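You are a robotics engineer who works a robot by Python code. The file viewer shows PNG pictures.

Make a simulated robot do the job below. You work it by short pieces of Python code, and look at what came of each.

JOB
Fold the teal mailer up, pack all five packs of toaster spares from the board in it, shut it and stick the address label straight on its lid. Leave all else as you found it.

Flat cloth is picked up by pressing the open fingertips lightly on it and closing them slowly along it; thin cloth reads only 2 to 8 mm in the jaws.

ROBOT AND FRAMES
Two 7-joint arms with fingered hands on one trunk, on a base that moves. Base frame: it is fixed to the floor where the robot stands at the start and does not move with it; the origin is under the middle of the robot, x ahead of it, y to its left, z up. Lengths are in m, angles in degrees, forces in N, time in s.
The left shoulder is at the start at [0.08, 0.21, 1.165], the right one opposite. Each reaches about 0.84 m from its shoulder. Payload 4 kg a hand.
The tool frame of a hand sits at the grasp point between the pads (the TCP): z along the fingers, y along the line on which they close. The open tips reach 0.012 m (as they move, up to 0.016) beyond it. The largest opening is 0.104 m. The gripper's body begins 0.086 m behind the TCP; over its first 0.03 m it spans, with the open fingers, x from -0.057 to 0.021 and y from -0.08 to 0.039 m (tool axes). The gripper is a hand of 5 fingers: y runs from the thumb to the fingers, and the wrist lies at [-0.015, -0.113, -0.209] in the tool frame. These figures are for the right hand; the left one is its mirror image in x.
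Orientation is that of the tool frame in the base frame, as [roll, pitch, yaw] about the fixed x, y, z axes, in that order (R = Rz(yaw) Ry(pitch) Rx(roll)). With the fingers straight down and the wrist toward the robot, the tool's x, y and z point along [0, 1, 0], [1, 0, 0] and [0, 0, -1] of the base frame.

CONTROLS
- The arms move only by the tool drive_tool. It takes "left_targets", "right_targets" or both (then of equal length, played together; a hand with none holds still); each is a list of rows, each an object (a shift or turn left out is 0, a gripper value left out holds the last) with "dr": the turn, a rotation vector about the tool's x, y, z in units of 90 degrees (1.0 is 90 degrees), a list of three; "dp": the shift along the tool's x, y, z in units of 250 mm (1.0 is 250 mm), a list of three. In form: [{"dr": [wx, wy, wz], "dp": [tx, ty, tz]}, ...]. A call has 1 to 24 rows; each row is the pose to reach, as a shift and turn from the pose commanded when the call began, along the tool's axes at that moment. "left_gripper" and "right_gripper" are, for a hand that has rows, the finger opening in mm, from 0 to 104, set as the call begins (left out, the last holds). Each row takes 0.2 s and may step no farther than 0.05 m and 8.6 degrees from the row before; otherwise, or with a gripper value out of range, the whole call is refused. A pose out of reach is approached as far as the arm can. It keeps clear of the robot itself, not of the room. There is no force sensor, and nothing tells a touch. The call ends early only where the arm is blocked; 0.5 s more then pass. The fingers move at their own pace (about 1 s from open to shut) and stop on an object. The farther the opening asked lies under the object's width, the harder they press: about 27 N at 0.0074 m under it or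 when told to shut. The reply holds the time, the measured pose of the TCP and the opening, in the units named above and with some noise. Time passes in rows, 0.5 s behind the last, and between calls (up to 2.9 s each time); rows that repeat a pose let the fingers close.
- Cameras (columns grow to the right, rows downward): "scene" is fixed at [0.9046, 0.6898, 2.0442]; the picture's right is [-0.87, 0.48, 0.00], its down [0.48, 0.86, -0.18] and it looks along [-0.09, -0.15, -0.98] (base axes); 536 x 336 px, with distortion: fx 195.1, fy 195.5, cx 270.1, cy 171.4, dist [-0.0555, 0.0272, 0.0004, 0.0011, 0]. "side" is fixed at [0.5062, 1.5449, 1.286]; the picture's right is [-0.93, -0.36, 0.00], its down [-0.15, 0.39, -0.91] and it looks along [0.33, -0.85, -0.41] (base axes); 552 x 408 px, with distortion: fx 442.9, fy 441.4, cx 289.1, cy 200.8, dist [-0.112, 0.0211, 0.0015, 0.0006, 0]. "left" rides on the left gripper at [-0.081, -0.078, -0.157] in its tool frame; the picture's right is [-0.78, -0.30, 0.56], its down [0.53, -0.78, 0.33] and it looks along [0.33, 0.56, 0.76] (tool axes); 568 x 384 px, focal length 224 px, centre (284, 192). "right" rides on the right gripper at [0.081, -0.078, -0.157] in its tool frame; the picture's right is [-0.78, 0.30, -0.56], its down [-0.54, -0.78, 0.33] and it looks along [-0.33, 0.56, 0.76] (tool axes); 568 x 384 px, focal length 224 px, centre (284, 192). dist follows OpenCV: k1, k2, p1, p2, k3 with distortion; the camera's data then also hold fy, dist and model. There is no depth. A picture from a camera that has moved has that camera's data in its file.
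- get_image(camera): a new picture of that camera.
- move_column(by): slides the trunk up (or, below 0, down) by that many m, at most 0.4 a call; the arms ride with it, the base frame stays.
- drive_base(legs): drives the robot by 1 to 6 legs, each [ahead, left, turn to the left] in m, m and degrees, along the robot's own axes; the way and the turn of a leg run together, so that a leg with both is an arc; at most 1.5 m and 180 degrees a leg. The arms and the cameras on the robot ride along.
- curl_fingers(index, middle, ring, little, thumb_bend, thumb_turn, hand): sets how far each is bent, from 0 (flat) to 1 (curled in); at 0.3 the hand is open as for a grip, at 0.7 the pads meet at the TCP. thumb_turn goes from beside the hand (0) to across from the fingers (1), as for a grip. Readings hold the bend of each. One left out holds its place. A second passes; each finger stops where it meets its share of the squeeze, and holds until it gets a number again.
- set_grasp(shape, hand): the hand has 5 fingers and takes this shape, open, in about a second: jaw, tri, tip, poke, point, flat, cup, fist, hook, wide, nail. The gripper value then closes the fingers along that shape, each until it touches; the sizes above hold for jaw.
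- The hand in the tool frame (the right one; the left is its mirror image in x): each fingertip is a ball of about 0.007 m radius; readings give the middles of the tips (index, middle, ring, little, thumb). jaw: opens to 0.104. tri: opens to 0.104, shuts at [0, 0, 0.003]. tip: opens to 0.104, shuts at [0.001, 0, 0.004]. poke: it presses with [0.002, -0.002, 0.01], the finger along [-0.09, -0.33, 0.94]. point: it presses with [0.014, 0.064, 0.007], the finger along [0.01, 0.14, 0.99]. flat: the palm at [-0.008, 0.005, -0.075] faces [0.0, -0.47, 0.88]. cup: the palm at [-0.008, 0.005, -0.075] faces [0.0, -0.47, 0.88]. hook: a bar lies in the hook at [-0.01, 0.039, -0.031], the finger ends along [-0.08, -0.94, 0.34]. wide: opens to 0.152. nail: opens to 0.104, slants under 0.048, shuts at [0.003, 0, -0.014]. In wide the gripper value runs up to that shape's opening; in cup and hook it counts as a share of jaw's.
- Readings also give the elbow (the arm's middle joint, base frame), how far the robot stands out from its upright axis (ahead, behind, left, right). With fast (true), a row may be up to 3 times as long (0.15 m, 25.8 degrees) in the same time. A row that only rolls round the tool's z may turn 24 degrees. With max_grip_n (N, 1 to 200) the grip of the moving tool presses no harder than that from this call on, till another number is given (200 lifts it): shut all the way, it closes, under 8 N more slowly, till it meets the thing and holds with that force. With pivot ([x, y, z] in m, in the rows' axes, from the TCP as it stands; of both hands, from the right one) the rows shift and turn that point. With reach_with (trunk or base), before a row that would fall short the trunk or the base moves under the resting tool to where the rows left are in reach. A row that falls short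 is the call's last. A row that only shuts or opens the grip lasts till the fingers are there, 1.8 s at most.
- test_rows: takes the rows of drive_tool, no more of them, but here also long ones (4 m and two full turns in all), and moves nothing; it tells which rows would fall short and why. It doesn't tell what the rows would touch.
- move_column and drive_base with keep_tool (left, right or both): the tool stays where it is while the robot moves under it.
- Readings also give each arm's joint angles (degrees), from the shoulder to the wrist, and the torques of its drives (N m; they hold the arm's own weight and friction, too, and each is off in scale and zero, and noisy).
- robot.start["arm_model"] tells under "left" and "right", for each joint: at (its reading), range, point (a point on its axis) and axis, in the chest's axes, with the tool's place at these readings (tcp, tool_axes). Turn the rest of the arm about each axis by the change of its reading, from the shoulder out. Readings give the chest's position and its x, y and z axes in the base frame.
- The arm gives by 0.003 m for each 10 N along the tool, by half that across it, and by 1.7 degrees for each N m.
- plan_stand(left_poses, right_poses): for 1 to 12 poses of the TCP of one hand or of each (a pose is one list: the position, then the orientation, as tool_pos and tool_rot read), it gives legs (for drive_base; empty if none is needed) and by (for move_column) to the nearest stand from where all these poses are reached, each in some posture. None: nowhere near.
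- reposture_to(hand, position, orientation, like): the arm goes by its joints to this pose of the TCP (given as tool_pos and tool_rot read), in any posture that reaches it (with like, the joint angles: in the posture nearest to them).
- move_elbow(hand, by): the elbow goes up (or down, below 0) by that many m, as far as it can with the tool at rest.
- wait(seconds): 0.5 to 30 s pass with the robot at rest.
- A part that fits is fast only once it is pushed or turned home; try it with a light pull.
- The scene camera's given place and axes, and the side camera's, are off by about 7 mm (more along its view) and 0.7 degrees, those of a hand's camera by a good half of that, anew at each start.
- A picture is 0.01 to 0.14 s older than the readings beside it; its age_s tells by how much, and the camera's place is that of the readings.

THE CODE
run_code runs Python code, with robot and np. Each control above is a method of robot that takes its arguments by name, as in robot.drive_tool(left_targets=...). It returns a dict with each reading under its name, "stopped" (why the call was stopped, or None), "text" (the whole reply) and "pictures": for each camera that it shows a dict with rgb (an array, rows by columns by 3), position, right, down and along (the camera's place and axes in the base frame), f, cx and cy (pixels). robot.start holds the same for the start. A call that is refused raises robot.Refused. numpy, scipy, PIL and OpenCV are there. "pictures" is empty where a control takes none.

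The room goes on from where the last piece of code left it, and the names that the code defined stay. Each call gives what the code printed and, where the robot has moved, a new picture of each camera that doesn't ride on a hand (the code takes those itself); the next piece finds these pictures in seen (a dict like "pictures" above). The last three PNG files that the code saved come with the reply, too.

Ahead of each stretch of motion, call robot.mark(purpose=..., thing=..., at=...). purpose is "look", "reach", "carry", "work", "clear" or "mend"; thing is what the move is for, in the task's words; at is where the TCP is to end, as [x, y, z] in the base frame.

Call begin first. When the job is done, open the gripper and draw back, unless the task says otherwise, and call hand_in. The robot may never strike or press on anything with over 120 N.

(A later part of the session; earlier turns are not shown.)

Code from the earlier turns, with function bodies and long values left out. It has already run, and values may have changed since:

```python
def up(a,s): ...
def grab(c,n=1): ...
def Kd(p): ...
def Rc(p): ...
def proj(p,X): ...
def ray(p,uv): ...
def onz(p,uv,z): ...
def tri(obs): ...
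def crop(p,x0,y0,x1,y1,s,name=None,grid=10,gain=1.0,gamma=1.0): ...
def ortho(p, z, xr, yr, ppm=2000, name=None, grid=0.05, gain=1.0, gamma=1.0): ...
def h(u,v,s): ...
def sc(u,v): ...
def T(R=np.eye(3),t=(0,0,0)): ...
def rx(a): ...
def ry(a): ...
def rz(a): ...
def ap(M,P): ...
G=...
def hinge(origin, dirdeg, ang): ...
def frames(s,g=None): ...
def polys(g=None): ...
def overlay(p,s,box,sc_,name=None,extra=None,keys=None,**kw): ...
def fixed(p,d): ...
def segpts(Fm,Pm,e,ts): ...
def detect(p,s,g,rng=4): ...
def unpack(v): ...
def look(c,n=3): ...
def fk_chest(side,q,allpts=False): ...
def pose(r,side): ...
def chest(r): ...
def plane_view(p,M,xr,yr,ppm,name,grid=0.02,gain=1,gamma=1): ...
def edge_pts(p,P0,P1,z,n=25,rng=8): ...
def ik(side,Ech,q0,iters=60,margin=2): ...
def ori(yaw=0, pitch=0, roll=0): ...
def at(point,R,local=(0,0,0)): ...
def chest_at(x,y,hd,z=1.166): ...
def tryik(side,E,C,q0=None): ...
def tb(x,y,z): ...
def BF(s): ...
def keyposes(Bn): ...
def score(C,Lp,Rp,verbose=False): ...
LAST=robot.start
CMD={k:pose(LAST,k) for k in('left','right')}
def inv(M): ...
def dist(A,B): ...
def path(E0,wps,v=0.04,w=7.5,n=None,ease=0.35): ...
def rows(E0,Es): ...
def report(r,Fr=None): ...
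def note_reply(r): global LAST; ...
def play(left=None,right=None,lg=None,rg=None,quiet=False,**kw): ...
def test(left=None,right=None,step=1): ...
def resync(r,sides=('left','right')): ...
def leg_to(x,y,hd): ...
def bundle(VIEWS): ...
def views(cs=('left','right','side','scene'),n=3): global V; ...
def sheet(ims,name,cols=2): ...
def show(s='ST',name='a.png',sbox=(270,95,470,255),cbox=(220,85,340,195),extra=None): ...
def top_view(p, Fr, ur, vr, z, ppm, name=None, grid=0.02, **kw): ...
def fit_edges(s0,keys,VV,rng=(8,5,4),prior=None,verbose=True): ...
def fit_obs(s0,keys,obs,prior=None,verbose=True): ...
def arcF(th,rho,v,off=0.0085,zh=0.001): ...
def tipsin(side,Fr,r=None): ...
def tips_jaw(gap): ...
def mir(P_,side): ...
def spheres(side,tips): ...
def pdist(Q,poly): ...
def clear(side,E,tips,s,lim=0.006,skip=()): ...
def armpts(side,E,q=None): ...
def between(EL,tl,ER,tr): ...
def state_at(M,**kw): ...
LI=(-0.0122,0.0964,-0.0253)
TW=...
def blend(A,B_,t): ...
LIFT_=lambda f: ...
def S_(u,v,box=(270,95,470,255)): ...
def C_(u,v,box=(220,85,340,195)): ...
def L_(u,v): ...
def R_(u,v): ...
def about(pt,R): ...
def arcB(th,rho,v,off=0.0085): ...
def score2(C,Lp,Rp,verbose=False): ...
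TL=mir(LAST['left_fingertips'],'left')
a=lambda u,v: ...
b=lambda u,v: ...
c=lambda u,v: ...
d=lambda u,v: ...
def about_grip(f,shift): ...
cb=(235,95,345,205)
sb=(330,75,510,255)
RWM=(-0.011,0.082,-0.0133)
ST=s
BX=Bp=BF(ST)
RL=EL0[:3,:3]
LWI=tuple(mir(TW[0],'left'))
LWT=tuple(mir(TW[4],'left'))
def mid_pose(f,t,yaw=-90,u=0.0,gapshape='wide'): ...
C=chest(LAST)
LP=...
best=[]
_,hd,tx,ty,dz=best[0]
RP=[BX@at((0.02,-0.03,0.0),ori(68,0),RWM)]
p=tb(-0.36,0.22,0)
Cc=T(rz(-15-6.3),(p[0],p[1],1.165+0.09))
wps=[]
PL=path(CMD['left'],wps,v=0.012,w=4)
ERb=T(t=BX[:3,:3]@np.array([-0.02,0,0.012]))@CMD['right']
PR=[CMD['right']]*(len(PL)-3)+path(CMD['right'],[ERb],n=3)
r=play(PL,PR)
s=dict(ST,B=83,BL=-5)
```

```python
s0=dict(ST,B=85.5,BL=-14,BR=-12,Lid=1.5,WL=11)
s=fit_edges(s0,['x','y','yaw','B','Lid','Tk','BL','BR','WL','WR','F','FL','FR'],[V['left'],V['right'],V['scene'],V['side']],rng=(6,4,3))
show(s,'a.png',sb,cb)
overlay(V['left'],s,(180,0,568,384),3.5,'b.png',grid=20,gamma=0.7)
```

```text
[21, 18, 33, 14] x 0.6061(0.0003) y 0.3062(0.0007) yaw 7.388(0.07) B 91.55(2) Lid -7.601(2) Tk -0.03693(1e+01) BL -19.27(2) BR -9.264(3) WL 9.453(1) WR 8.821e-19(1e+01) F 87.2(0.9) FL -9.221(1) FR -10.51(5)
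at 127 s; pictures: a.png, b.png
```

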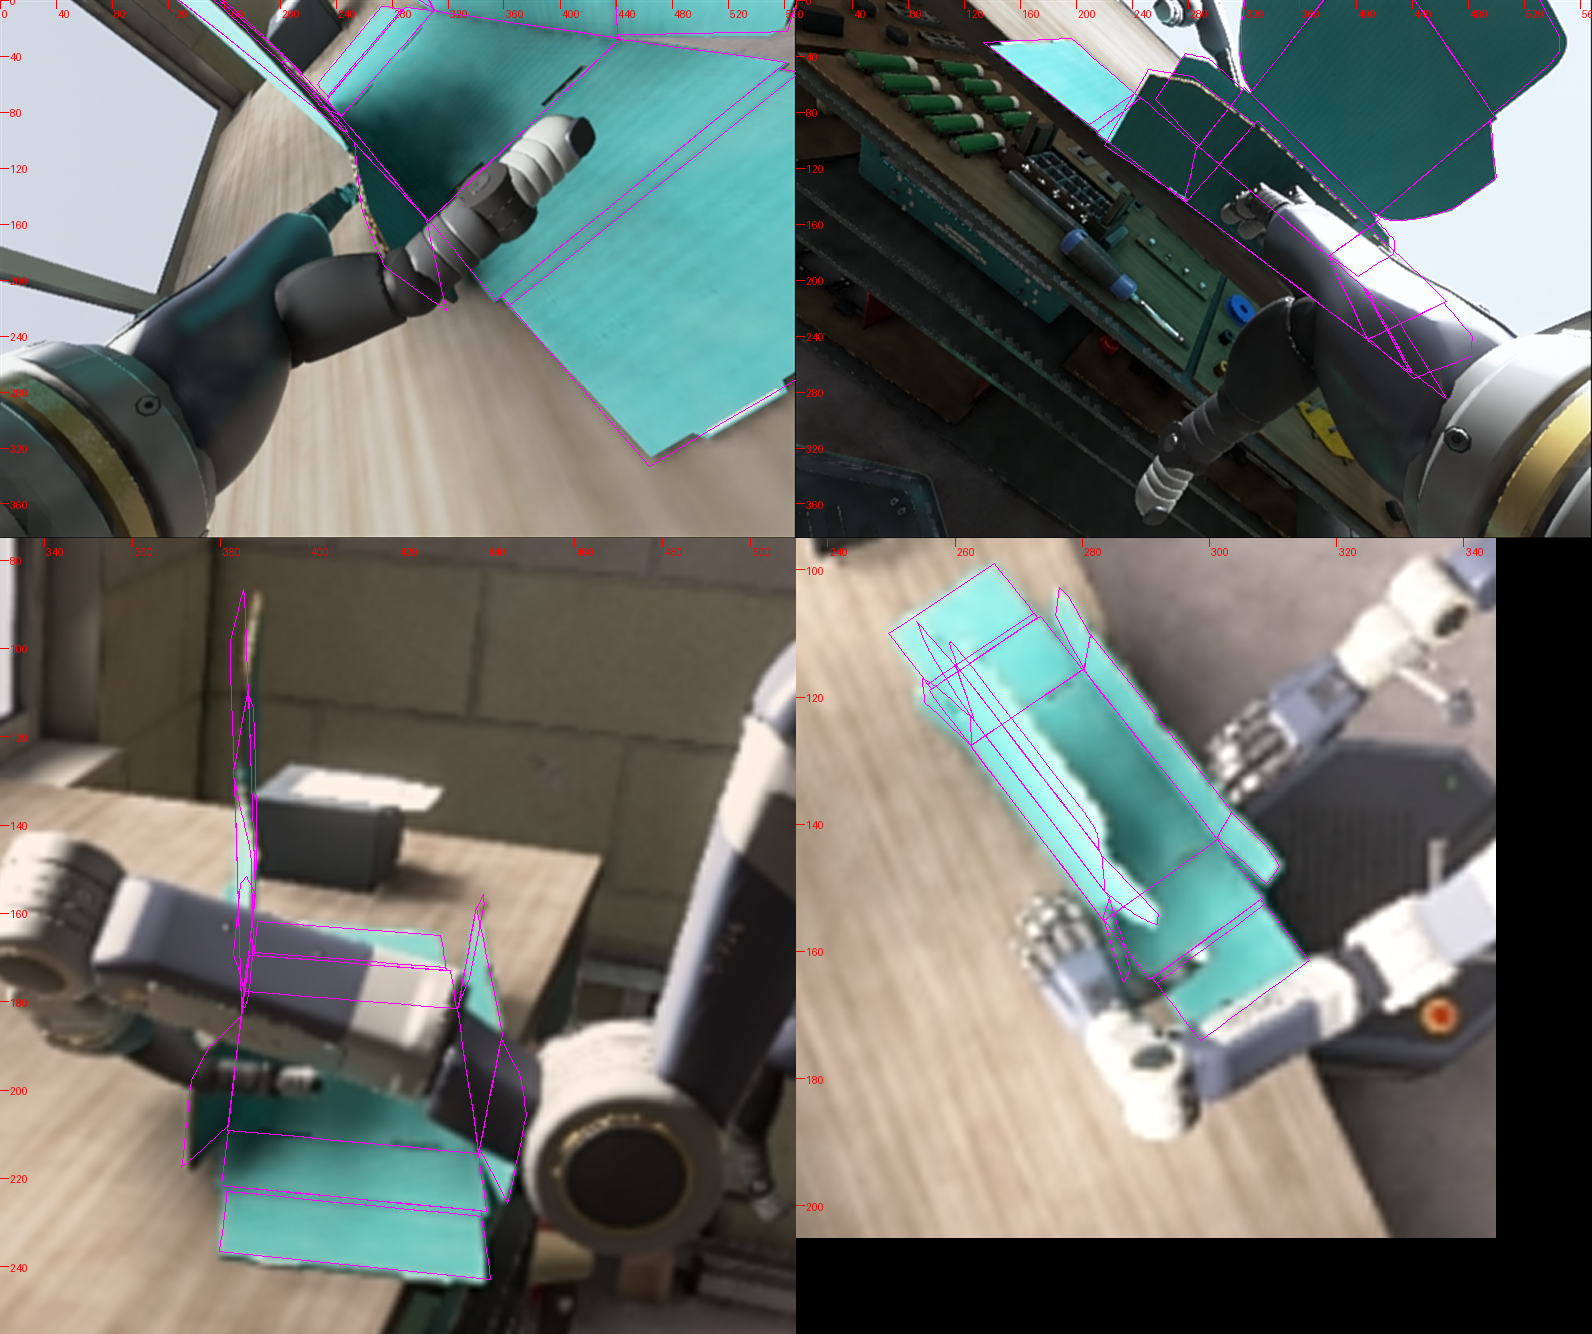

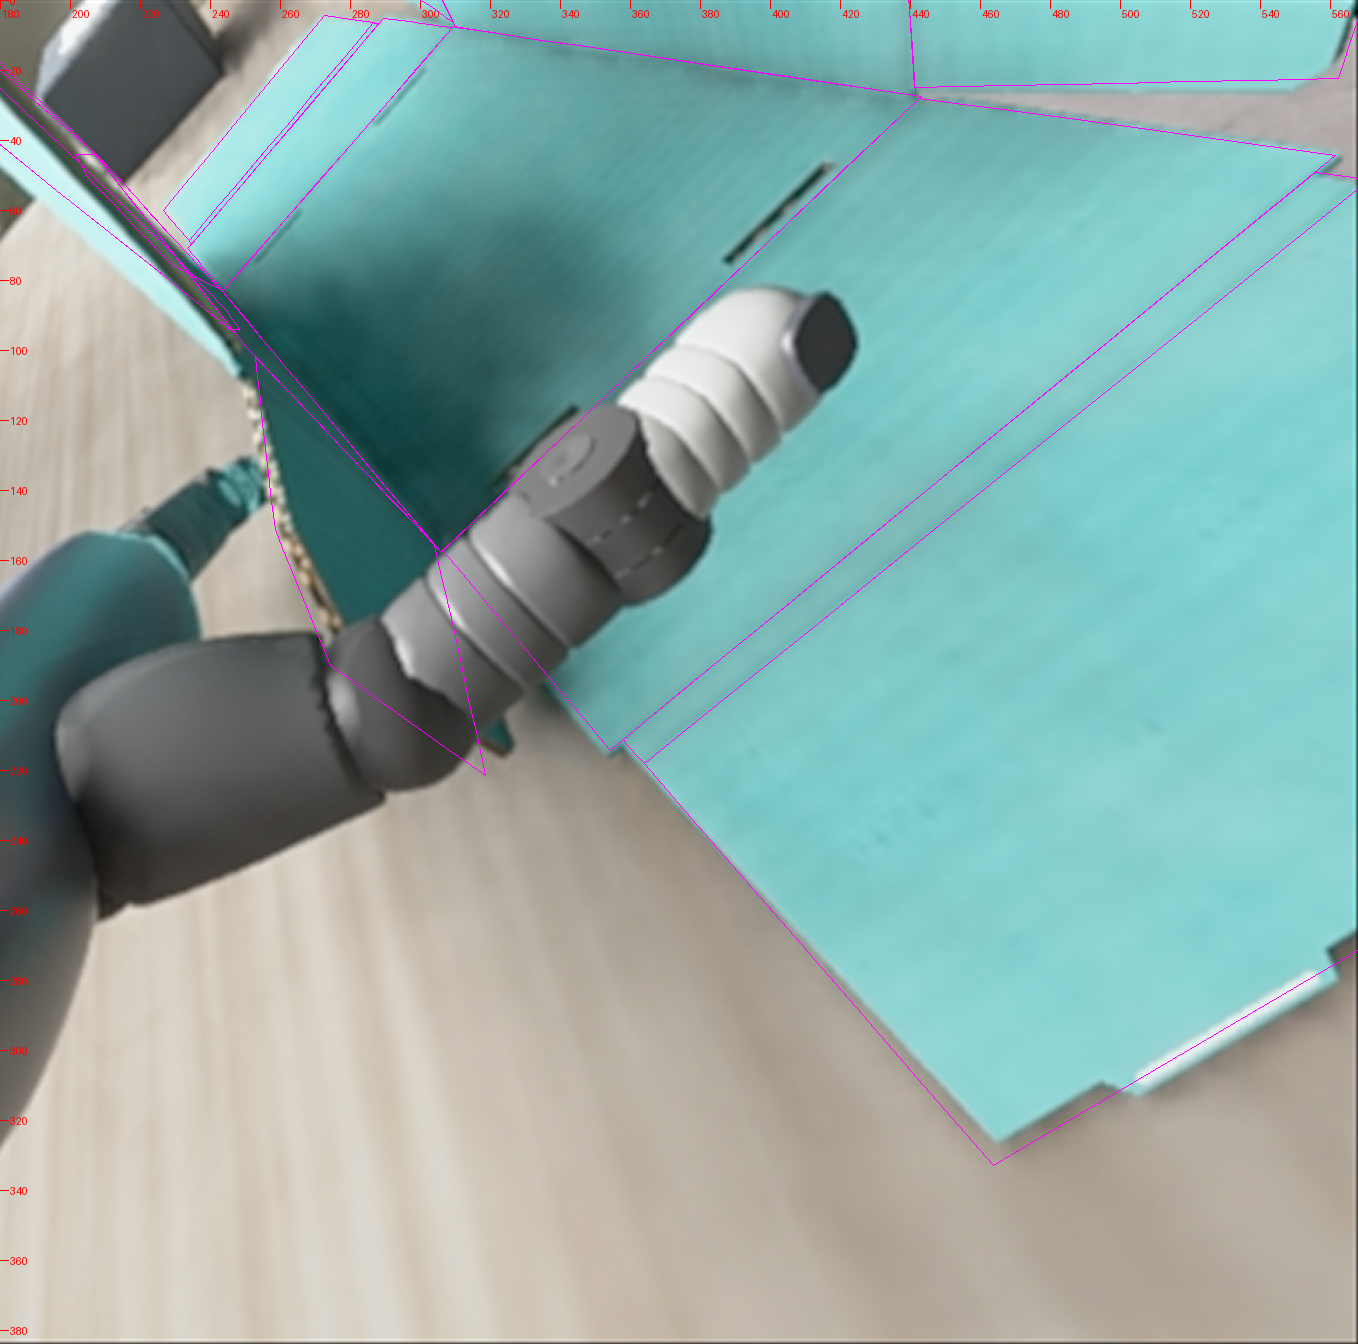

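```python
PLc,PRc,PS,PC=V['left'],V['right'],V['side'],V['scene']
obs=[(PLc,'IL',(G['hi'],-G['ai']),(464,326)),(PLc,'OL',(G['ho'],-G['ao']),(354,215.5)),(PLc,'OL',(G['ho'],G['ao']),(562.5,45)),
     (PLc,'BL',(G['le'],-0.003),(326,214)),(PLc,'BL',((0,-G['he']),(G['le']-0.023,-G['he']+0.003)),(251,110)),
     (PS,'Tk',(G['lt'],0.09),S_(258,594,sb)),(PS,'BL',(G['le'],-0.003),S_(192,1168,sb)),(PS,'IL',(G['hi'],-G['ai']),S_(220,1250,sb)),(PS,'IL',(G['hi'],G['ai']),S_(491,1278,sb)),
     (PRc,'Tk',(0,-G['bt']),R_(1491,122)),(PRc,'WR',(G['lw'],0.12),R_(1496,180)),(PRc,'F',(G['hf'],0.12),R_(1400,232)),(PRc,'FL',(G['le'],G['he']-0.016),R_(1148,76)),(PRc,'FL',(G['le'],0.003),R_(1105,146)),(PRc,'IL',(G['hi'],G['ai']),R_(987,44))]
obs=[o for i,o in enumerate(obs) if i!=11]
s=fit_obs(dict(ST,B=86,BL=-12,BR=-10,Lid=0,WL=10,F=85),['x','y','yaw','B','Lid','BL','F','FL'],obs,prior={'Lid':2})
show(s,'a.png',sb,cb)
```

```text
x 0.6054(0.001) y 0.3041(0.0005) yaw 7.522(0.3) B 88.25(0.9) Lid -0.722(1) BL -14.44(0.9) F 79.74(3) FL -5.979(2) | res [-0.7  1.2  0.4 -4.1 -2.9 -3.2  0.4  2.4 -0.2 -2.  10.3  0.4  0.4  0.7
 -0.2  0.6 -0.3  4.2 -4.9  1.9 -0.8 -0.9 -0.9  0.5  0.6 -2.   0.7]
at 127 s; pictures: a.png
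```

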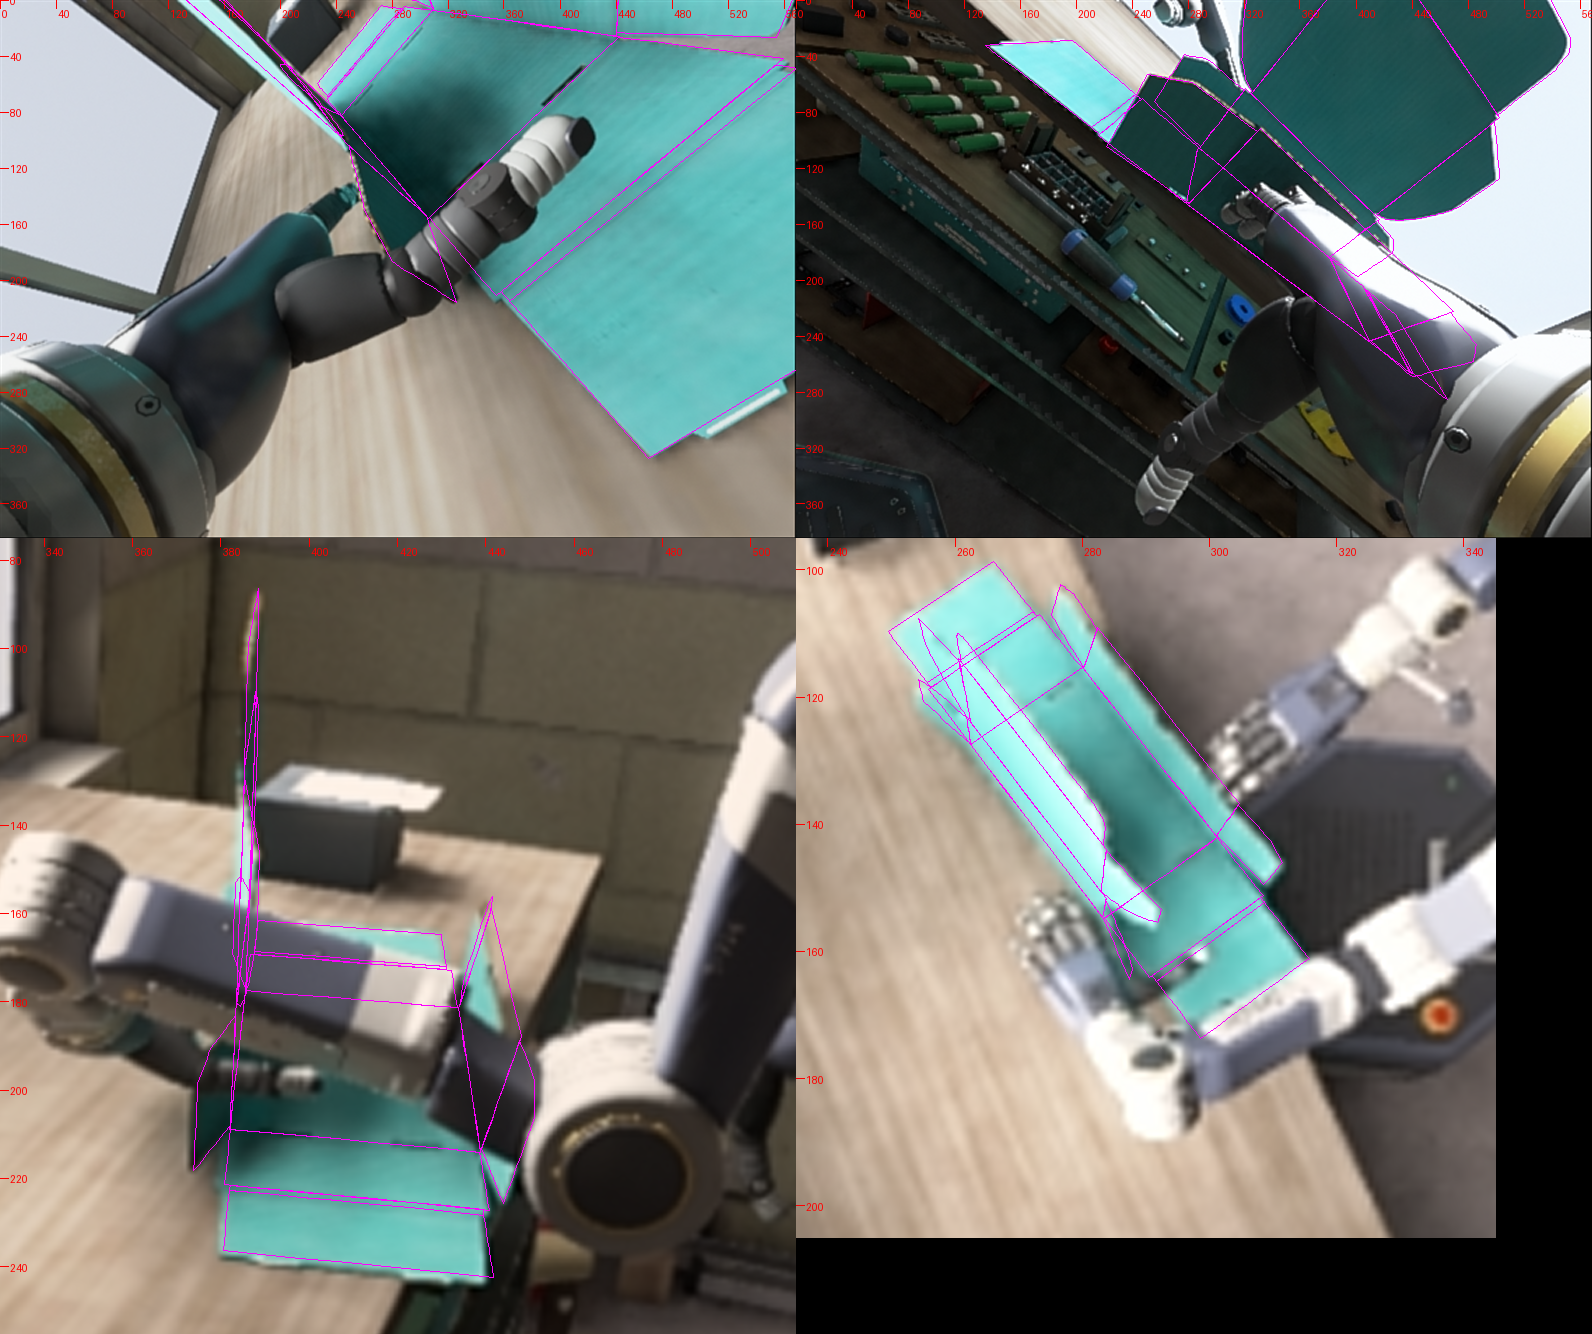

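```python
ST.update(x=0.604,y=0.304,yaw=7.1,F=83,B=87.5,FL=-8,FR=-8,BL=-14,BR=-11,OL=0,OR=0,IL=0,Lid=-0.5,Tk=0,WL=10); BX=Bp=BF(ST)
p=tb(-0.36,0.22,0); leg=leg_to(p[0],p[1],-21.3); print(leg)
# preview of the left hand's ride
C0=chest(LAST); ELm=pose(LAST,'left'); worst=[]
for t in np.linspace(0,1,7):
    th=np.radians(leg[2]*t); Vm=np.eye(2)*t if t==0 else t*np.array([[np.sin(th),-(1-np.cos(th))],[1-np.cos(th),np.sin(th)]])/th
    d=Vm@np.array(leg[:2]); Ct=C0@T(rz(leg[2]*t),(d[0],d[1],0)); E=Ct@inv(C0)@ELm
    print(round(t,2),ap(inv(BX)@E,LI).round(3),clear('left',E,TL,ST,lim=0.012))
Eend=E
robot.mark(purpose='reach',thing='teal mailer: left ears',at=[float(x) for x in Eend[:3,3]])
```

```text
[-0.016411855885116015, 0.05329000163501308, 13.003445032501997]
0.0 [[0.103 0.088 0.04 ]] 
0.17 [[0.113 0.116 0.04 ]] 
0.33 [[0.121 0.145 0.04 ]] 
0.5 [[0.129 0.173 0.04 ]] 
0.67 [[0.135 0.202 0.04 ]] 
0.83 [[0.14  0.232 0.04 ]] 
1.0 [[0.144 0.261 0.04 ]]
at 127 s; pictures: none, as the robot has not moved
```

```python
r=robot.drive_base(legs=[leg],keep_tool='right'); note_reply(r); resync(r); print(r['robot x, y, heading'],r['stopped'])
ELm=pose(r,'left'); print('L idx',tipsin('left',BX)[0].round(3),'R',tipsin('right',BX)[1].round(3))
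robot.mark(purpose='reach',thing='teal mailer: hold the bottom down',at=[float(x) for x in pose(r,'right')[:3,3]+[0,0,0.09]])
r=robot.move_column(by=0.09,keep_tool='left'); note_reply(r); resync(r); print(r['chest position'],r['stopped'])
print('L',tipsin('left',BX).round(3),'R',tipsin('right',BX).round(3)); report(r,BX)
views(); show(ST,'a.png',sb,cb)
```

```text
[0.1775, 0.5617, -21.5] None
L idx [0.146 0.263 0.038] R [-0.104  0.083  0.027]
[0.1765, 0.5581, 1.2562] None
L [[0.146 0.263 0.038]
 [0.169 0.255 0.034]
 [0.191 0.263 0.038]
 [0.211 0.287 0.051]
 [0.045 0.376 0.082]] R [[-0.105  0.1    0.118]
 [-0.104  0.082  0.117]
 [-0.105  0.066  0.12 ]
 [-0.118  0.048  0.134]
 [-0.261  0.092  0.059]]
left pos [0.1535 0.3568 0.0035] lag mm [0. 0. 0.] deg 0.0 gap 0.1426 q [32, 20, 4, 65, 42, -89, -97] tq [-0.67, 8.5, 1.0, 5.46, 0.98, -0.25, -0.07]
right pos [-0.1773  0.0928  0.0741] lag mm [0. 0. 0.] deg 0.0 gap 0.1521 q [-22, -46, 0, 118, 24, -16, -26] tq [-0.2, -2.89, 0.4, 8.74, 0.15, 1.4, 0.19]
t 131.6 stopped None
at 132 s; pictures: scene, side, a.png
```

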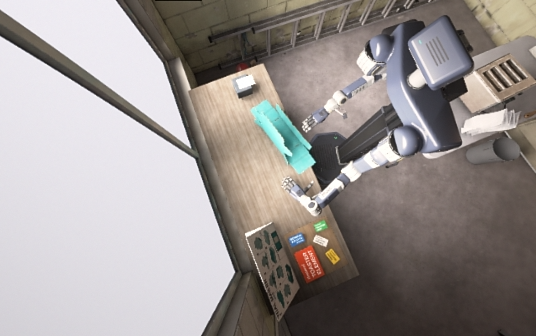

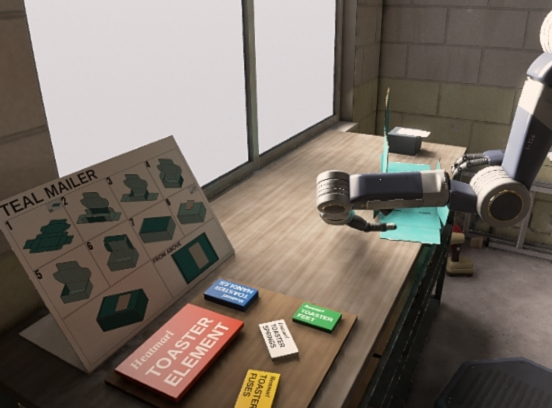

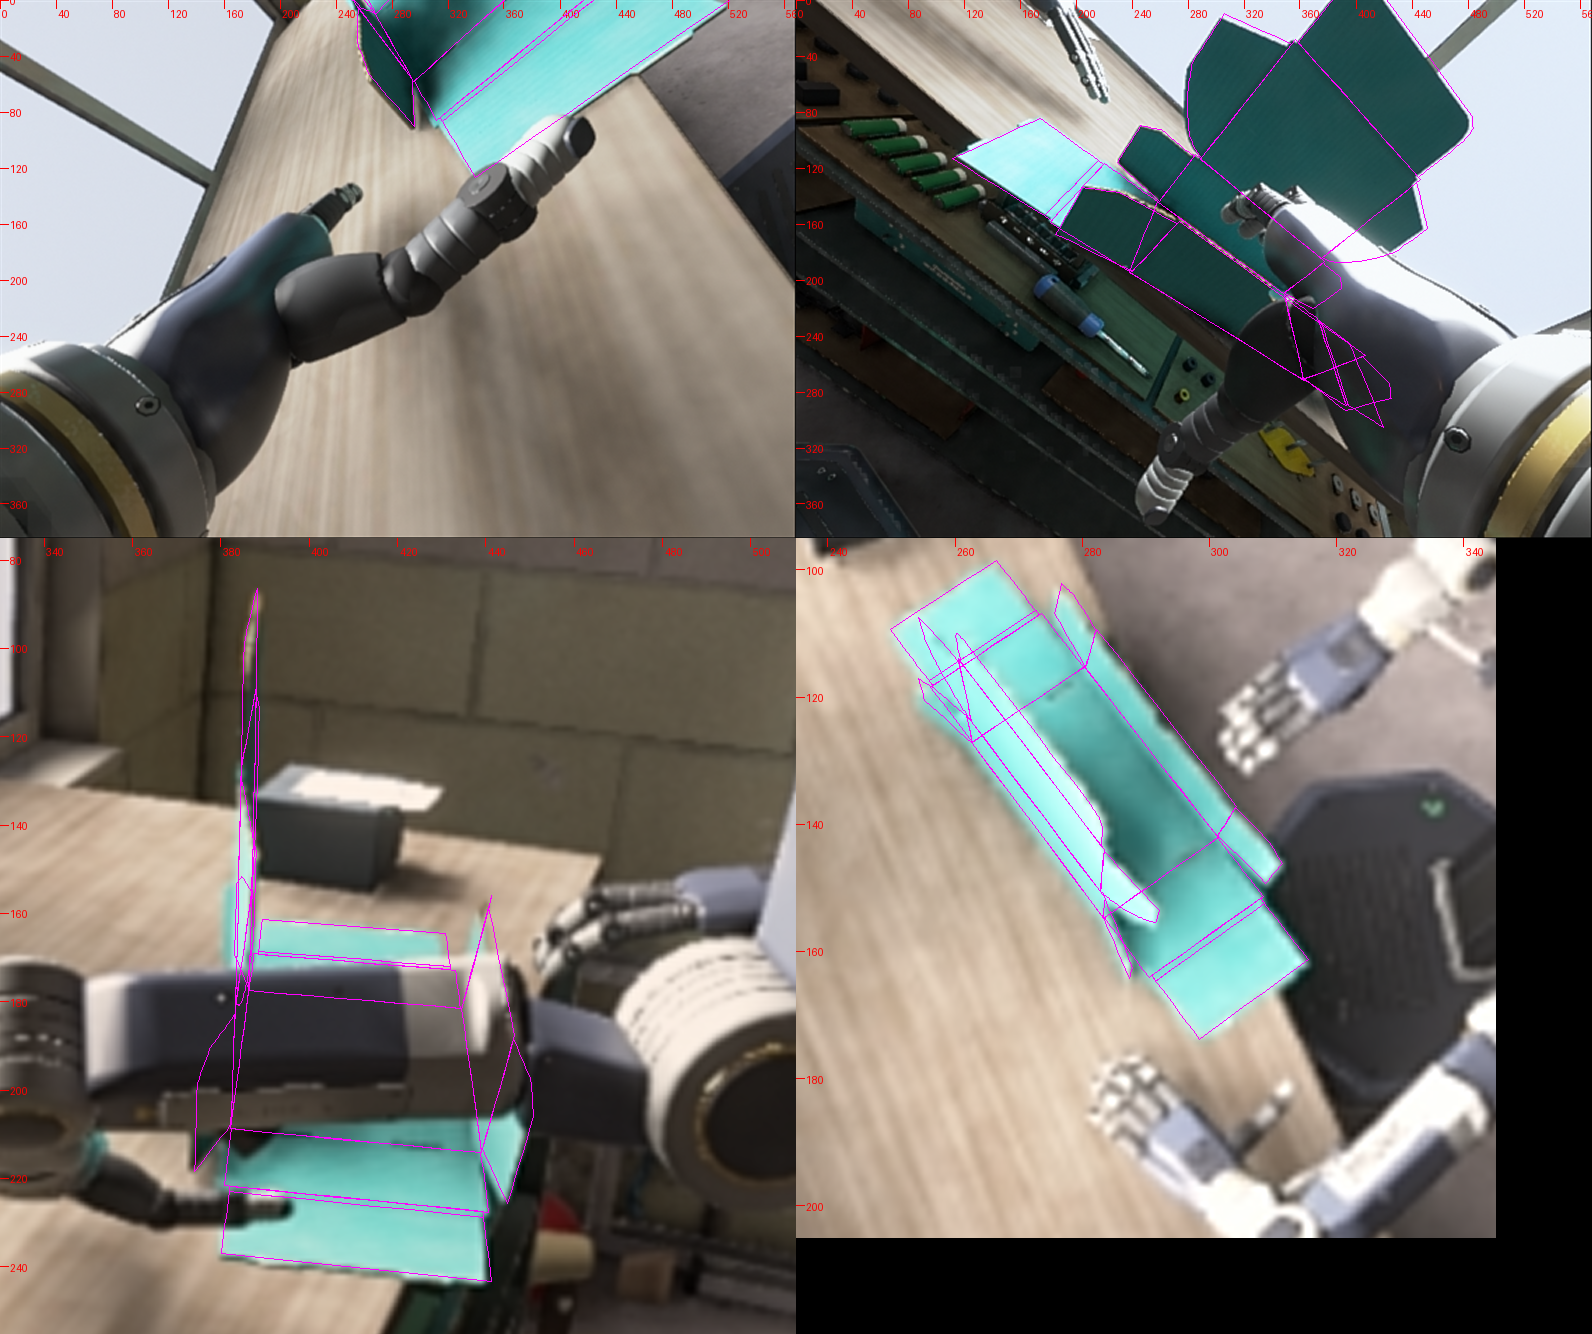

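```python
def gap_to(side,E,tips,s,k,only=None):
    C,Rr,N=spheres(side,tips); d=pdist(ap(inv(frames(s)[k])@E,C),polys()[k])-Rr-0.001
    if only: d=np.where([any(n.startswith(o) for o in only) for n in N],d,9)
    i=d.argmin(); return d[i],N[i],ap(inv(frames(s)[k])@E,C[i])[0]
def touch(side,tips,s,k,Rw,loc,xy,extra=0.0,only=None,sign=-1):
    """pose with the hand's point loc over (x,y) of panel k, on its outer (sign -1) side, just touching"""
    M=frames(s)[k]; d=0.07
    for _ in range(60):
        E=at(ap(M,(xy[0],xy[1],sign*d))[0],Rw,loc); g,n,c=gap_to(side,E,tips,s,k,only)
        if g<2e-4 or d<-0.01: break
        d-=min(g,0.01)
    E=at(ap(M,(xy[0],xy[1],sign*(d+extra)))[0],Rw,loc); return E,n,c
RB=BX[:3,:3]
TJ=tips_jaw(0.104)
ERp=BX@T(ori(35,0),(-0.008,-0.056,0.0015+0.011))
print('R tips',ap(inv(BX)@ERp,TJ).round(3),clear('right',ERp,TJ,ST,lim=0.015,skip=('base',)),np.round(armpts('right',ERp)[0]))
wR=[BX@T(ori(14,8),(-0.10,0.035,0.115)),BX@T(ori(31,0),(-0.018,-0.042,0.10)),BX@T(ori(35,0),(-0.008,-0.056,0.045)),ERp,T(t=(0,0,-0.010))@ERp]
PR=path(CMD['right'],wR,v=[0.04,0.04,0.035,0.02,0.006])
for E in PR: print(ap(inv(BX),E[:3,3]).round(3),clear('right',E,TJ,ST,lim=0.012,skip=('base',)))
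wL=[]
for th,Bd,yw,rho,h in((-14,87.5,-90,0.052,0.036),(15,91,-90,0.052,0.036),(45,91,-88,0.052,0.036),(70,90,-82,0.056,0.036),(90,87,-74,0.066,0.036),(110,83,-66,0.076,0.038),(130,77,-60,0.083,0.04),(145,72,-56,0.083,0.04),(160,68,-54,0.082,0.04)):
    st=dict(ST,B=Bd,BL=th); E,n,c=touch('left',TW,st,'BL',RB@ori(yw,2),LWI,(rho,-h)); wL.append(E)
    print(th,n,c.round(3),'idx',ap(inv(BX)@E,LWI).round(3),'thumb',ap(inv(BX)@E,LWT).round(3),clear('left',E,TW,st,lim=0.012,skip=('BL',)),np.round(armpts('left',E)[0]),between(E,TW,ERp,TJ))
```

```text
R tips [[ 0.037 -0.017  0.009]
 [ 0.047 -0.031  0.008]
 [ 0.057 -0.045  0.012]
 [ 0.063 -0.059  0.031]
 [-0.057 -0.09   0.01 ]] table/middleT:1 table/indexT:2 table/thumbT:2 table/ringT:5 B/littleT:6 B/little2:9 table/middle2:11 [-28.  30.  55.  66.  13. -82. -88.]
[[-0.158  0.08   0.089]] 
[[-0.136  0.064  0.104]] 
[[-0.111  0.044  0.114]] 
[[-0.081  0.019  0.114]] 
[[-0.047 -0.012  0.11 ]] 
[[-0.021 -0.038  0.102]] 
[[-0.012 -0.051  0.078]] 
[[-0.008 -0.056  0.043]] B/littleT:7 B/little2:10
[[-0.008 -0.056  0.021]] B/littleT:6 B/little2:9 table/middleT:10 table/indexT:11 table/thumbT:11 B/ringT:12
[[-0.008 -0.056  0.01 ]] table/middleT:-1 table/indexT:0 table/thumbT:0 table/ringT:3 B/littleT:6 table/middle2:8 table/index2:8
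[[-0.008 -0.056  0.004]] table/middleT:-7 table/indexT:-6 table/thumbT:-6 table/ringT:-3 table/middle2:2 table/index2:3 B/littleT:6
[[-0.008 -0.056  0.002]] table/middleT:-9 table/indexT:-8 table/thumbT:-8 table/ringT:-5 table/middle2:1 table/index2:1 table/ring2:4
-14 index2 [ 0.067 -0.067 -0.008] idx [[0.105 0.167 0.036]] thumb [[0.109 0.331 0.031]]  [ 17.  16.  -3.  75.  39. -82. -78.] L indexT - R indexT 183 mm
15 indexT [ 0.052 -0.036 -0.009] idx [[0.071 0.172 0.037]] thumb [[0.075 0.336 0.032]]  [ 18.   9.  -4.  83.  39. -82. -77.] L indexT - R indexT 179 mm
45 indexT [ 0.052 -0.036 -0.009] idx [[0.045 0.163 0.037]] thumb [[0.043 0.327 0.032]]  [ 16.   4.  -5.  88.  37. -79. -73.] L indexT - R index2 167 mm
70 indexT [ 0.056 -0.036 -0.009] idx [[0.027 0.147 0.038]] thumb [[0.008 0.31  0.032]]  [ 14.  -3.  -8.  94.  34. -73. -64.] L indexT - R index2 151 mm
90 indexT [ 0.066 -0.036 -0.008] idx [[0.012 0.128 0.041]] thumb [[-0.029  0.287  0.036]]  [ 11.  -8. -12.  99.  27. -65. -51.] L indexT - R index2 134 mm
110 middleT [ 0.059 -0.04  -0.009] idx [[0.007 0.102 0.048]] thumb [[-0.056  0.253  0.043]]  [  8. -10. -19. 102.  16. -58. -32.] L indexT - R index1 108 mm
130 ringT [ 0.051 -0.048 -0.008] idx [[0.015 0.078 0.057]] thumb [[-0.064  0.222  0.052]]  [  4.  -6. -24. 101.   7. -57. -15.] L indexT - R index1 83 mm
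145 ringT [ 0.053 -0.05  -0.009] idx [[0.028 0.063 0.059]] thumb [[-0.06   0.202  0.054]]  [  1.  -3. -25.  98.   2. -57.  -5.] L indexT - R index1 68 mm
160 ringT [ 0.055 -0.051 -0.009] idx [[0.043 0.052 0.058]] thumb [[-0.05   0.187  0.053]]  [ -1.   1. -24.  95.   1. -57.  -0.] L indexT - R index1 58 mm
at 132 s; pictures: none, as the robot has not moved
```

```python
wL=[]
for th,Bd,yw,rho,h in((-14,87.5,-102,0.05,0.032),(15,91,-95,0.052,0.032),(45,91,-89,0.052,0.032),(70,90,-82,0.056,0.032),(90,87,-74,0.066,0.031),(110,83,-66,0.076,0.031),(130,77,-60,0.082,0.031),(145,72,-56,0.081,0.032),(161,68,-54,0.080,0.032)):
    st=dict(ST,B=Bd,BL=th); E,n,c=touch('left',TW,st,'BL',RB@ori(yw,2),LWI,(rho,-h)); wL.append(E)
    print(th,n,c.round(3),clear('left',E,TW,st,lim=0.012,skip=('BL',)))
WBL=wL
Epre=T(t=RB@np.array([0.016,0.004,0]))@wL[0]
PLa=path(CMD['left'],[T(t=RB@np.array([0.01,0.04,0.002]))@Epre,Epre],n=len(PR))
PLb=path(Epre,wL,v=0.016,w=5.5); print(len(PR),len(PLb))
test(PLa+PLb,PR)
robot.mark(purpose='reach',thing='teal mailer: bottom and back left ear',at=[float(x) for x in Epre[:3,3]])
r=play(PLa,PR,lg=152,rg=104)
print('L',np.round(r['left_fingertips'],3).tolist(),r['left_shape'],'R',tipsin('right',BX).round(3).tolist())
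lagz=(pose(r,'right')[2,3]-CMD['right'][2,3]); print('press mm',lagz*1000)
if r['stopped'] is None and r['left_finger_gap']>0.145 and 0.004<lagz<0.014 and abs(r['left_fingertips'][4][0])<0.02:
    robot.mark(purpose='work',thing='teal mailer: back left ear',at=[float(x) for x in wL[-1][:3,3]])
    r=play(PLb,None)
    views(); show(dict(ST,B=68,BL=161),'a.png',sb,cb)
```

```text
-14 index2 [ 0.066 -0.063 -0.008] 
15 indexT [ 0.052 -0.032 -0.009] 
45 indexT [ 0.052 -0.032 -0.008] 
70 indexT [ 0.056 -0.032 -0.009] 
90 indexT [ 0.066 -0.031 -0.008] 
110 middleT [ 0.059 -0.033 -0.008] 
130 ringT [ 0.05  -0.039 -0.008] 
145 ringT [ 0.051 -0.042 -0.008] 
161 ringT [ 0.053 -0.043 -0.009] 
12 18
left every row is in reach
left fingertips at the last pose, as now bent (base frame): [[0.644, 0.347, 0.821], [0.668, 0.355, 0.817], [0.678, 0.376, 0.822], [0.679, 0.406, 0.835], [0.498, 0.366, 0.874]]
right every row is in reach
right fingertips at the last pose, as now bent (base frame): [[0.66, 0.308, 0.779], [0.672, 0.295, 0.777], [0.683, 0.284, 0.781], [0.689, 0.266, 0.8], [0.541, 0.192, 0.779]]
reply: ["left joints allow a turn about the tool's z of: [100.0, -240.0]", "right joints allow a turn about the tool's z of: [200.0, -80.0]"]
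left pos [0.1396 0.2479 0.0155] lag mm [-0.3  0.8 -0.5] deg 0.4 gap 0.1517 q [18, 26, -4, 61, 41, -87, -91] tq [-0.34, 9.94, 1.39, 5.27, 0.86, -0.06, -0.12]
right pos [-0.0062 -0.0566  0.0123] lag mm [ 1.8 -0.6  9.8] deg 1.9 gap 0.1071 q [-16, 24, 33, 66, 26, -80, -83] tq [-0.88, 3.95, -0.44, 0.44, -1.24, 1.0, 0.11]
t 135.1 stopped None
L [[-0.006, 0.083, -0.015], [0.012, 0.082, -0.012], [0.027, 0.082, -0.018], [0.045, 0.078, -0.038], [-0.001, -0.084, -0.016]] wide R [[0.038, -0.017, 0.012], [0.047, -0.031, 0.01], [0.058, -0.044, 0.014], [0.065, -0.059, 0.034], [-0.055, -0.091, 0.01]]
press mm 9.800000000000143
reply: ["left joints allow a turn about the tool's z of: [190.0, -170.0]"]
left pos [-0.0002  0.1198  0.0333] lag mm [ 1.  -1.5 -0.4] deg 0.2 gap 0.152 q [2, 0, -28, 94, 0, -55, 0] tq [-0.24, 4.65, 1.05, 6.74, -0.09, 1.03, -0.2]
right pos [-0.0067 -0.0563  0.0114] lag mm [ 1.3 -0.3  8.9] deg 1.6 gap 0.0988 q [-16, 24, 32, 66, 25, -79, -82] tq [-0.32, 3.7, -0.3, 0.52, -1.54, 0.62, 0.1]
t 139.2 stopped None
at 139 s; pictures: scene, side, a.png
```

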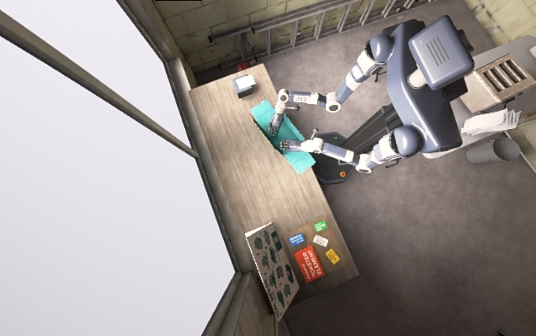

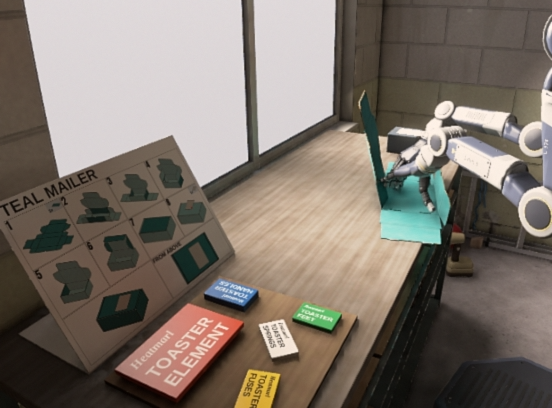

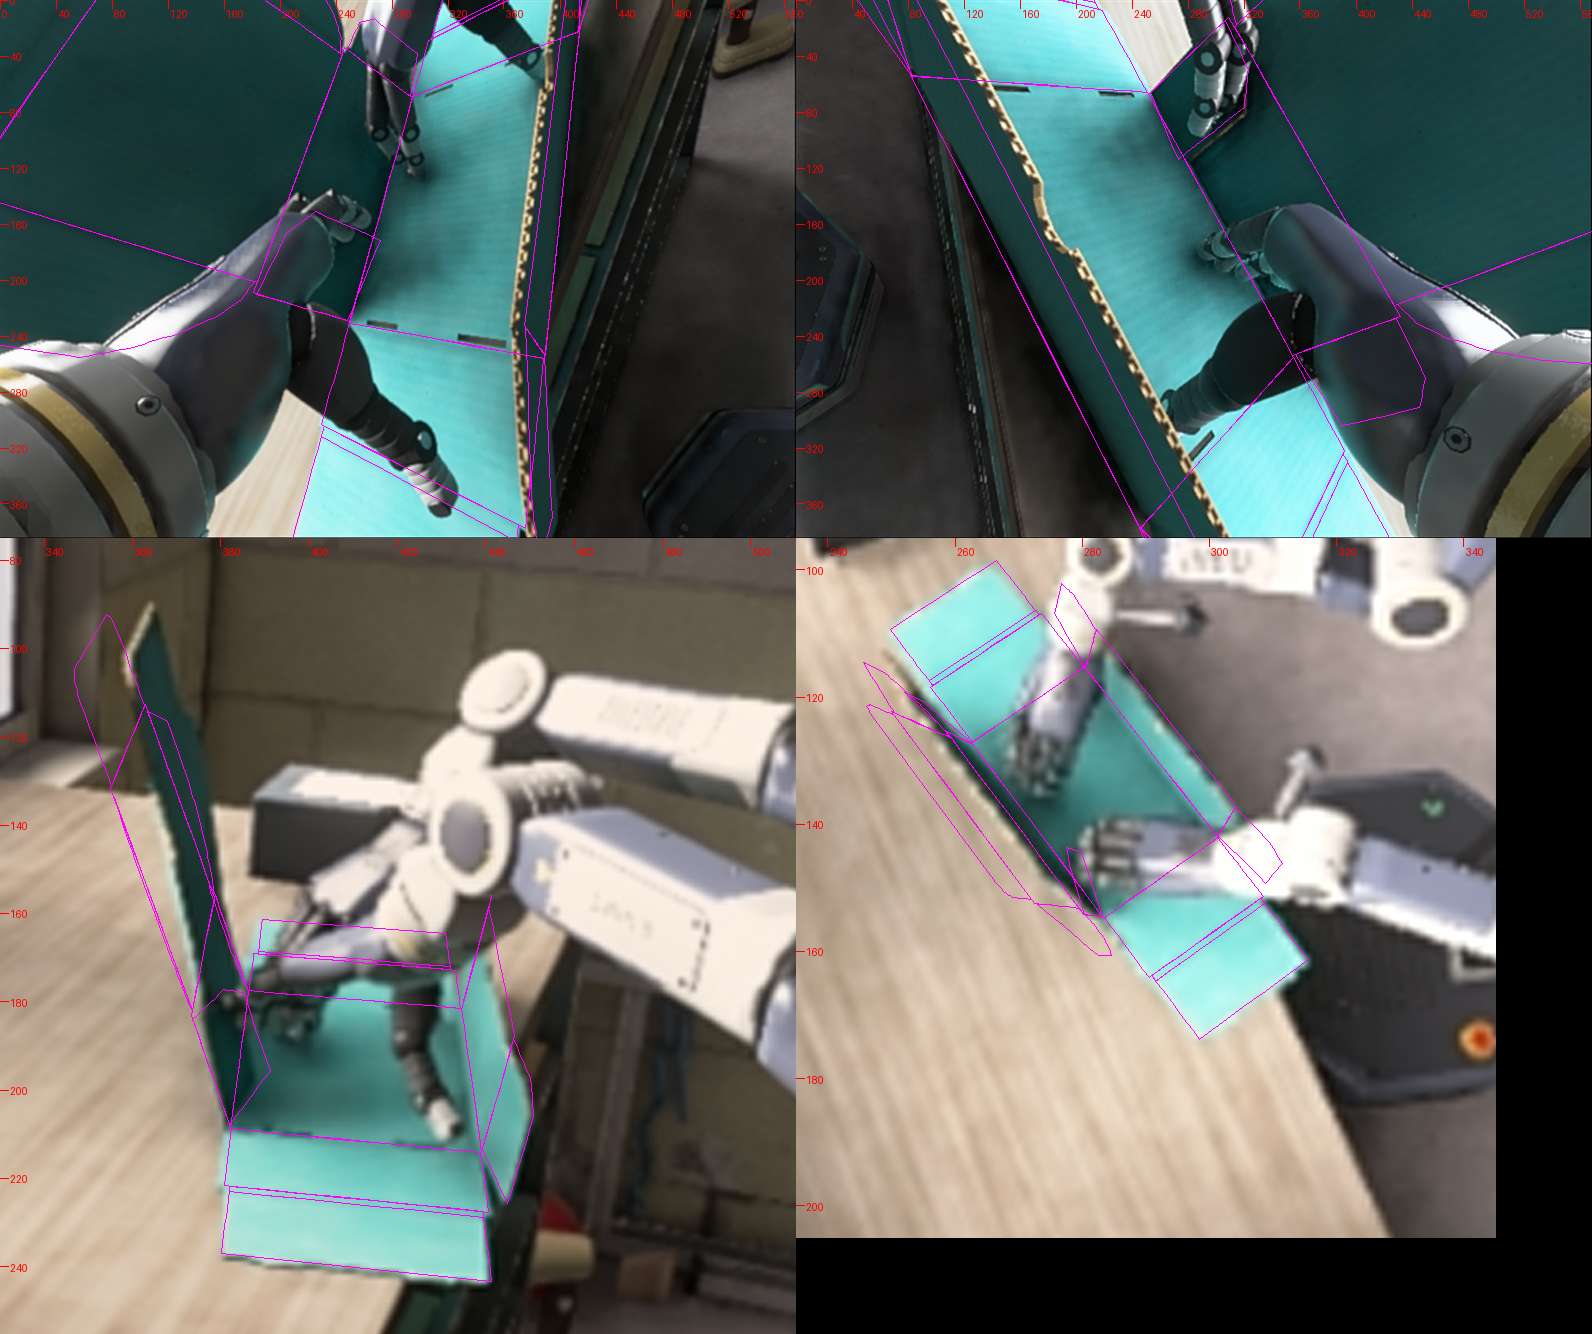

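```python
PRc=V['right']
s=fit_obs(dict(ST,B=75,BL=168),['B','BL'],[(PRc,'BL',(G['le'],-0.003),R_(1191,160)),(PRc,'BL',(G['le'],-G['he']+0.016),R_(1247,115)),(V['side'],'Tk',(G['lt'],0.09),S_(152,603,sb))])
wF=[]
for th,Fd,yw,rho,h in((-8,83,-82,0.032,0.022),(20,87,-84,0.022,0.022),(45,88,-86,0.011,0.022),(70,87,-88,0.009,0.022),(90,84,-90,0.02,0.022),(110,82,-92,0.03,0.022),(130,80,-94,0.033,0.021),(150,78,-96,0.041,0.02),(166,77,-97,0.047,0.02)):
    st=dict(ST,B=86,BL=92,F=Fd,FL=th); E,n,c=touch('left',TW,st,'FL',RB@ori(yw,1),LWI,(rho,h)); wF.append(E)
    print(th,n,c.round(3),'idx',ap(inv(BX)@E,LWI).round(3),'thumb',ap(inv(BX)@E,LWT).round(3),clear('left',E,TW,st,lim=0.008,skip=('FL',)),np.round(armpts('left',E)[0]),between(E,TW,ERp,TJ))
wOut=[WBL[7],WBL[6],WBL[5],BX@at((0.008,0.135,0.036),ori(-74,2),LWI),BX@at((-0.03,0.19,0.032),ori(-78,1),LWI),BX@at((-0.10,0.214,0.028),ori(-80,1),LWI),BX@at((-0.155,0.195,0.025),ori(-82,1),LWI)]
P1=path(CMD['left'],wOut+[T(t=RB@np.array([-0.012,0.002,0]))@wF[0]],v=[0.022]*3+[0.03,0.04,0.04,0.03,0.025],w=7)
for E in P1: print(ap(inv(BX)@E,LWI).round(3),clear('left',E,TW,dict(ST,B=86,BL=90),lim=0.008,skip=('BL','B')))
```

```text
B 77.27(0.5) BL 176(2) | res [-1.4  5.6  0.3  1.8  0.3 10. ]
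-8 little1 [ 0.066  0.063 -0.01 ] idx [[-0.149  0.142  0.015]] thumb [[-0.167  0.305  0.013]]  [ -4. -31. -13. 109.  23. -51. -51.] L camera - R forearm 163 mm
20 littleT [ 0.052  0.039 -0.008] idx [[-0.118  0.158  0.021]] thumb [[-0.131  0.322  0.019]]  [  1. -28.  -8. 109.  29. -59. -61.] L camera - R forearm 191 mm
45 littleT [ 0.055  0.04  -0.009] idx [[-0.095  0.153  0.023]] thumb [[-0.102  0.317  0.021]]  [  4. -22.  -8. 106.  31. -64. -64.] L ringT - R index2 182 mm
70 ringT [ 0.041  0.021 -0.009] idx [[-0.076  0.141  0.024]] thumb [[-0.077  0.305  0.021]]  [  7. -16.  -9. 103.  31. -68. -65.] L ringT - R index2 162 mm
90 middleT [ 0.037  0.02  -0.008] idx [[-0.059  0.129  0.025]] thumb [[-0.055  0.293  0.023]]  [  9. -11. -12.  99.  32. -70. -65.] L ringT - R index2 143 mm
110 indexT [ 0.03   0.022 -0.009] idx [[-0.049  0.118  0.028]] thumb [[-0.039  0.281  0.025]] BL/littleT:0 BL/little2:5 [ 10.  -6. -14.  96.  33. -72. -65.] L ringT - R index2 128 mm
130 indexT [ 0.033  0.021 -0.008] idx [[-0.05   0.105  0.028]] thumb [[-0.034  0.269  0.025]] BL/little2:-3 BL/littleT:1 [  9.  -4. -16.  94.  33. -72. -65.] L ringT - R index2 115 mm
150 indexT [ 0.041  0.02  -0.009] idx [[-0.053  0.089  0.027]] thumb [[-0.032  0.251  0.025]] BL/little1:1 BL/little2:1 [  9.  -1. -18.  92.  33. -72. -64.] L littleT - R index1 100 mm
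166 indexT [ 0.047  0.02  -0.008] idx [[-0.062  0.076  0.025]] thumb [[-0.038  0.239  0.023]]  [  7.  -0. -20.  91.  33. -70. -62.] L littleT - R index1 90 mm
[[0.03  0.062 0.051]] 
[[0.016 0.074 0.049]] 
[[0.009 0.089 0.045]] 
[[0.006 0.109 0.04 ]] 
[[0.008 0.135 0.036]] 
[[-0.011  0.174  0.033]] 
[[-0.046  0.198  0.031]] 
[[-0.089  0.212  0.029]] 
[[-0.126  0.212  0.027]] 
[[-0.153  0.199  0.025]] 
[[-0.157  0.182  0.023]] 
[[-0.159  0.163  0.019]] 
[[-0.161  0.144  0.015]]
at 139 s; pictures: none, as the robot has not moved
```

```python
wF=[]
for th,Fd,yw,rho,h in((-8,83,-68,0.036,0.028),(20,87,-76,0.018,0.024),(45,88,-83,0.009,0.022),(70,87,-88,0.009,0.022),(90,84,-90,0.02,0.022),(110,82,-92,0.03,0.022),(130,81,-94,0.033,0.021),(150,80,-96,0.041,0.02),(166,79,-97,0.047,0.02)):
    st=dict(ST,B=86,BL=92,F=Fd,FL=th); E,n,c=touch('left',TW,st,'FL',RB@ori(yw,1),LWI,(rho,h)); wF.append(E)
    print(th,n,c.round(3),'idx',ap(inv(BX)@E,LWI).round(3),'thumb',ap(inv(BX)@E,LWT).round(3))
WFL=wF
wOut=[WBL[7],WBL[6],WBL[5],BX@at((0.008,0.135,0.036),ori(-72,2),LWI),BX@at((-0.03,0.19,0.032),ori(-72,1),LWI),BX@at((-0.10,0.208,0.028),ori(-70,1),LWI),BX@at((-0.156,0.19,0.025),ori(-68,1),LWI)]
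Epre=T(t=RB@np.array([-0.012,0.002,0]))@wF[0]
P1=path(CMD['left'],wOut+[Epre]+wF,v=[0.022]*3+[0.03,0.04,0.04,0.03,0.025]+[0.018]*9,w=6.5,ease=0.15); print(len(P1))
for E in P1[:16]: print(ap(inv(BX)@E,LWI).round(3),clear('left',E,TW,dict(ST,B=86,BL=90),lim=0.008,skip=('BL','B')))
test(P1,None)
robot.mark(purpose='work',thing='teal mailer: front left ear',at=[float(x) for x in wF[-1][:3,3]])
r=play(P1,None)
views(); show(dict(ST,B=86,BL=92,F=79,FL=166),'a.png',sb,cb)
```

```text
-8 littleT [ 0.056  0.042 -0.009] idx [[-0.142  0.148  0.022]] thumb [[-0.199  0.301  0.02 ]]
20 littleT [ 0.054  0.041 -0.009] idx [[-0.115  0.153  0.023]] thumb [[-0.151  0.313  0.021]]
45 littleT [ 0.055  0.04  -0.008] idx [[-0.095  0.15   0.023]] thumb [[-0.111  0.313  0.021]]
70 ringT [ 0.041  0.021 -0.009] idx [[-0.076  0.141  0.024]] thumb [[-0.077  0.305  0.021]]
90 middleT [ 0.037  0.02  -0.008] idx [[-0.059  0.129  0.025]] thumb [[-0.055  0.293  0.023]]
110 indexT [ 0.03   0.022 -0.009] idx [[-0.049  0.118  0.028]] thumb [[-0.039  0.281  0.025]]
130 indexT [ 0.033  0.021 -0.008] idx [[-0.049  0.105  0.027]] thumb [[-0.034  0.269  0.025]]
150 indexT [ 0.041  0.02  -0.008] idx [[-0.053  0.089  0.026]] thumb [[-0.031  0.251  0.024]]
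166 indexT [ 0.047  0.02  -0.008] idx [[-0.061  0.076  0.025]] thumb [[-0.037  0.239  0.023]]
24
[[0.027 0.064 0.051]] 
[[0.014 0.078 0.048]] 
[[0.008 0.093 0.044]] 
[[0.007 0.113 0.039]] 
[[0.008 0.139 0.036]] 
[[-0.01   0.174  0.033]] 
[[-0.041  0.194  0.031]] 
[[-0.079  0.204  0.029]] FL/indexT:8
[[-0.113  0.208  0.027]] 
[[-0.146  0.2    0.026]] 
[[-0.157  0.183  0.024]] 
[[-0.156  0.153  0.022]] 
[[-0.142  0.148  0.022]] FL/littleT:0 FL/little2:1 FL/little1:8
[[-0.129  0.149  0.023]] FL/little2:-4 FL/littleT:-4 FL/ring1:0 FL/little1:2 FL/ring2:2 FL/ringT:4
[[-0.117  0.153  0.023]] FL/ringT:-8 FL/ring2:-7 FL/ring1:-6 FL/middle1:2 FL/middle2:5 FL/middleT:8
[[-0.105  0.152  0.023]] FL/middle1:-10 FL/middle2:-8 FL/middleT:-4 FL/ringT:4 FL/ring2:5 FL/ring1:7
left every row is in reach
left fingertips at the last pose, as now bent (base frame): [[0.534, 0.372, 0.786], [0.551, 0.37, 0.785], [0.568, 0.37, 0.788], [0.586, 0.376, 0.809], [0.539, 0.538, 0.783]]
reply: ["left joints allow a turn about the tool's z of: [160.0, -150.0]"]
left pos [-0.0433  0.1607  0.0106] lag mm [2.3 4.8 0.7] deg 1.3 gap 0.152 q [8, -2, -19, 92, 33, -69, -63] tq [-3.57, 5.16, -2.13, 6.42, 2.22, 1.48, -0.37]
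right pos [-0.0042 -0.0586  0.0119] lag mm [ 3.8 -2.6  9.4] deg 1.6 gap 0.1 q [-15, 25, 33, 65, 25, -79, -82] tq [-2.86, 1.93, -1.49, -0.65, -0.76, -1.95, 0.21]
t 144.5 stopped None
at 145 s; pictures: scene, side, a.png
```

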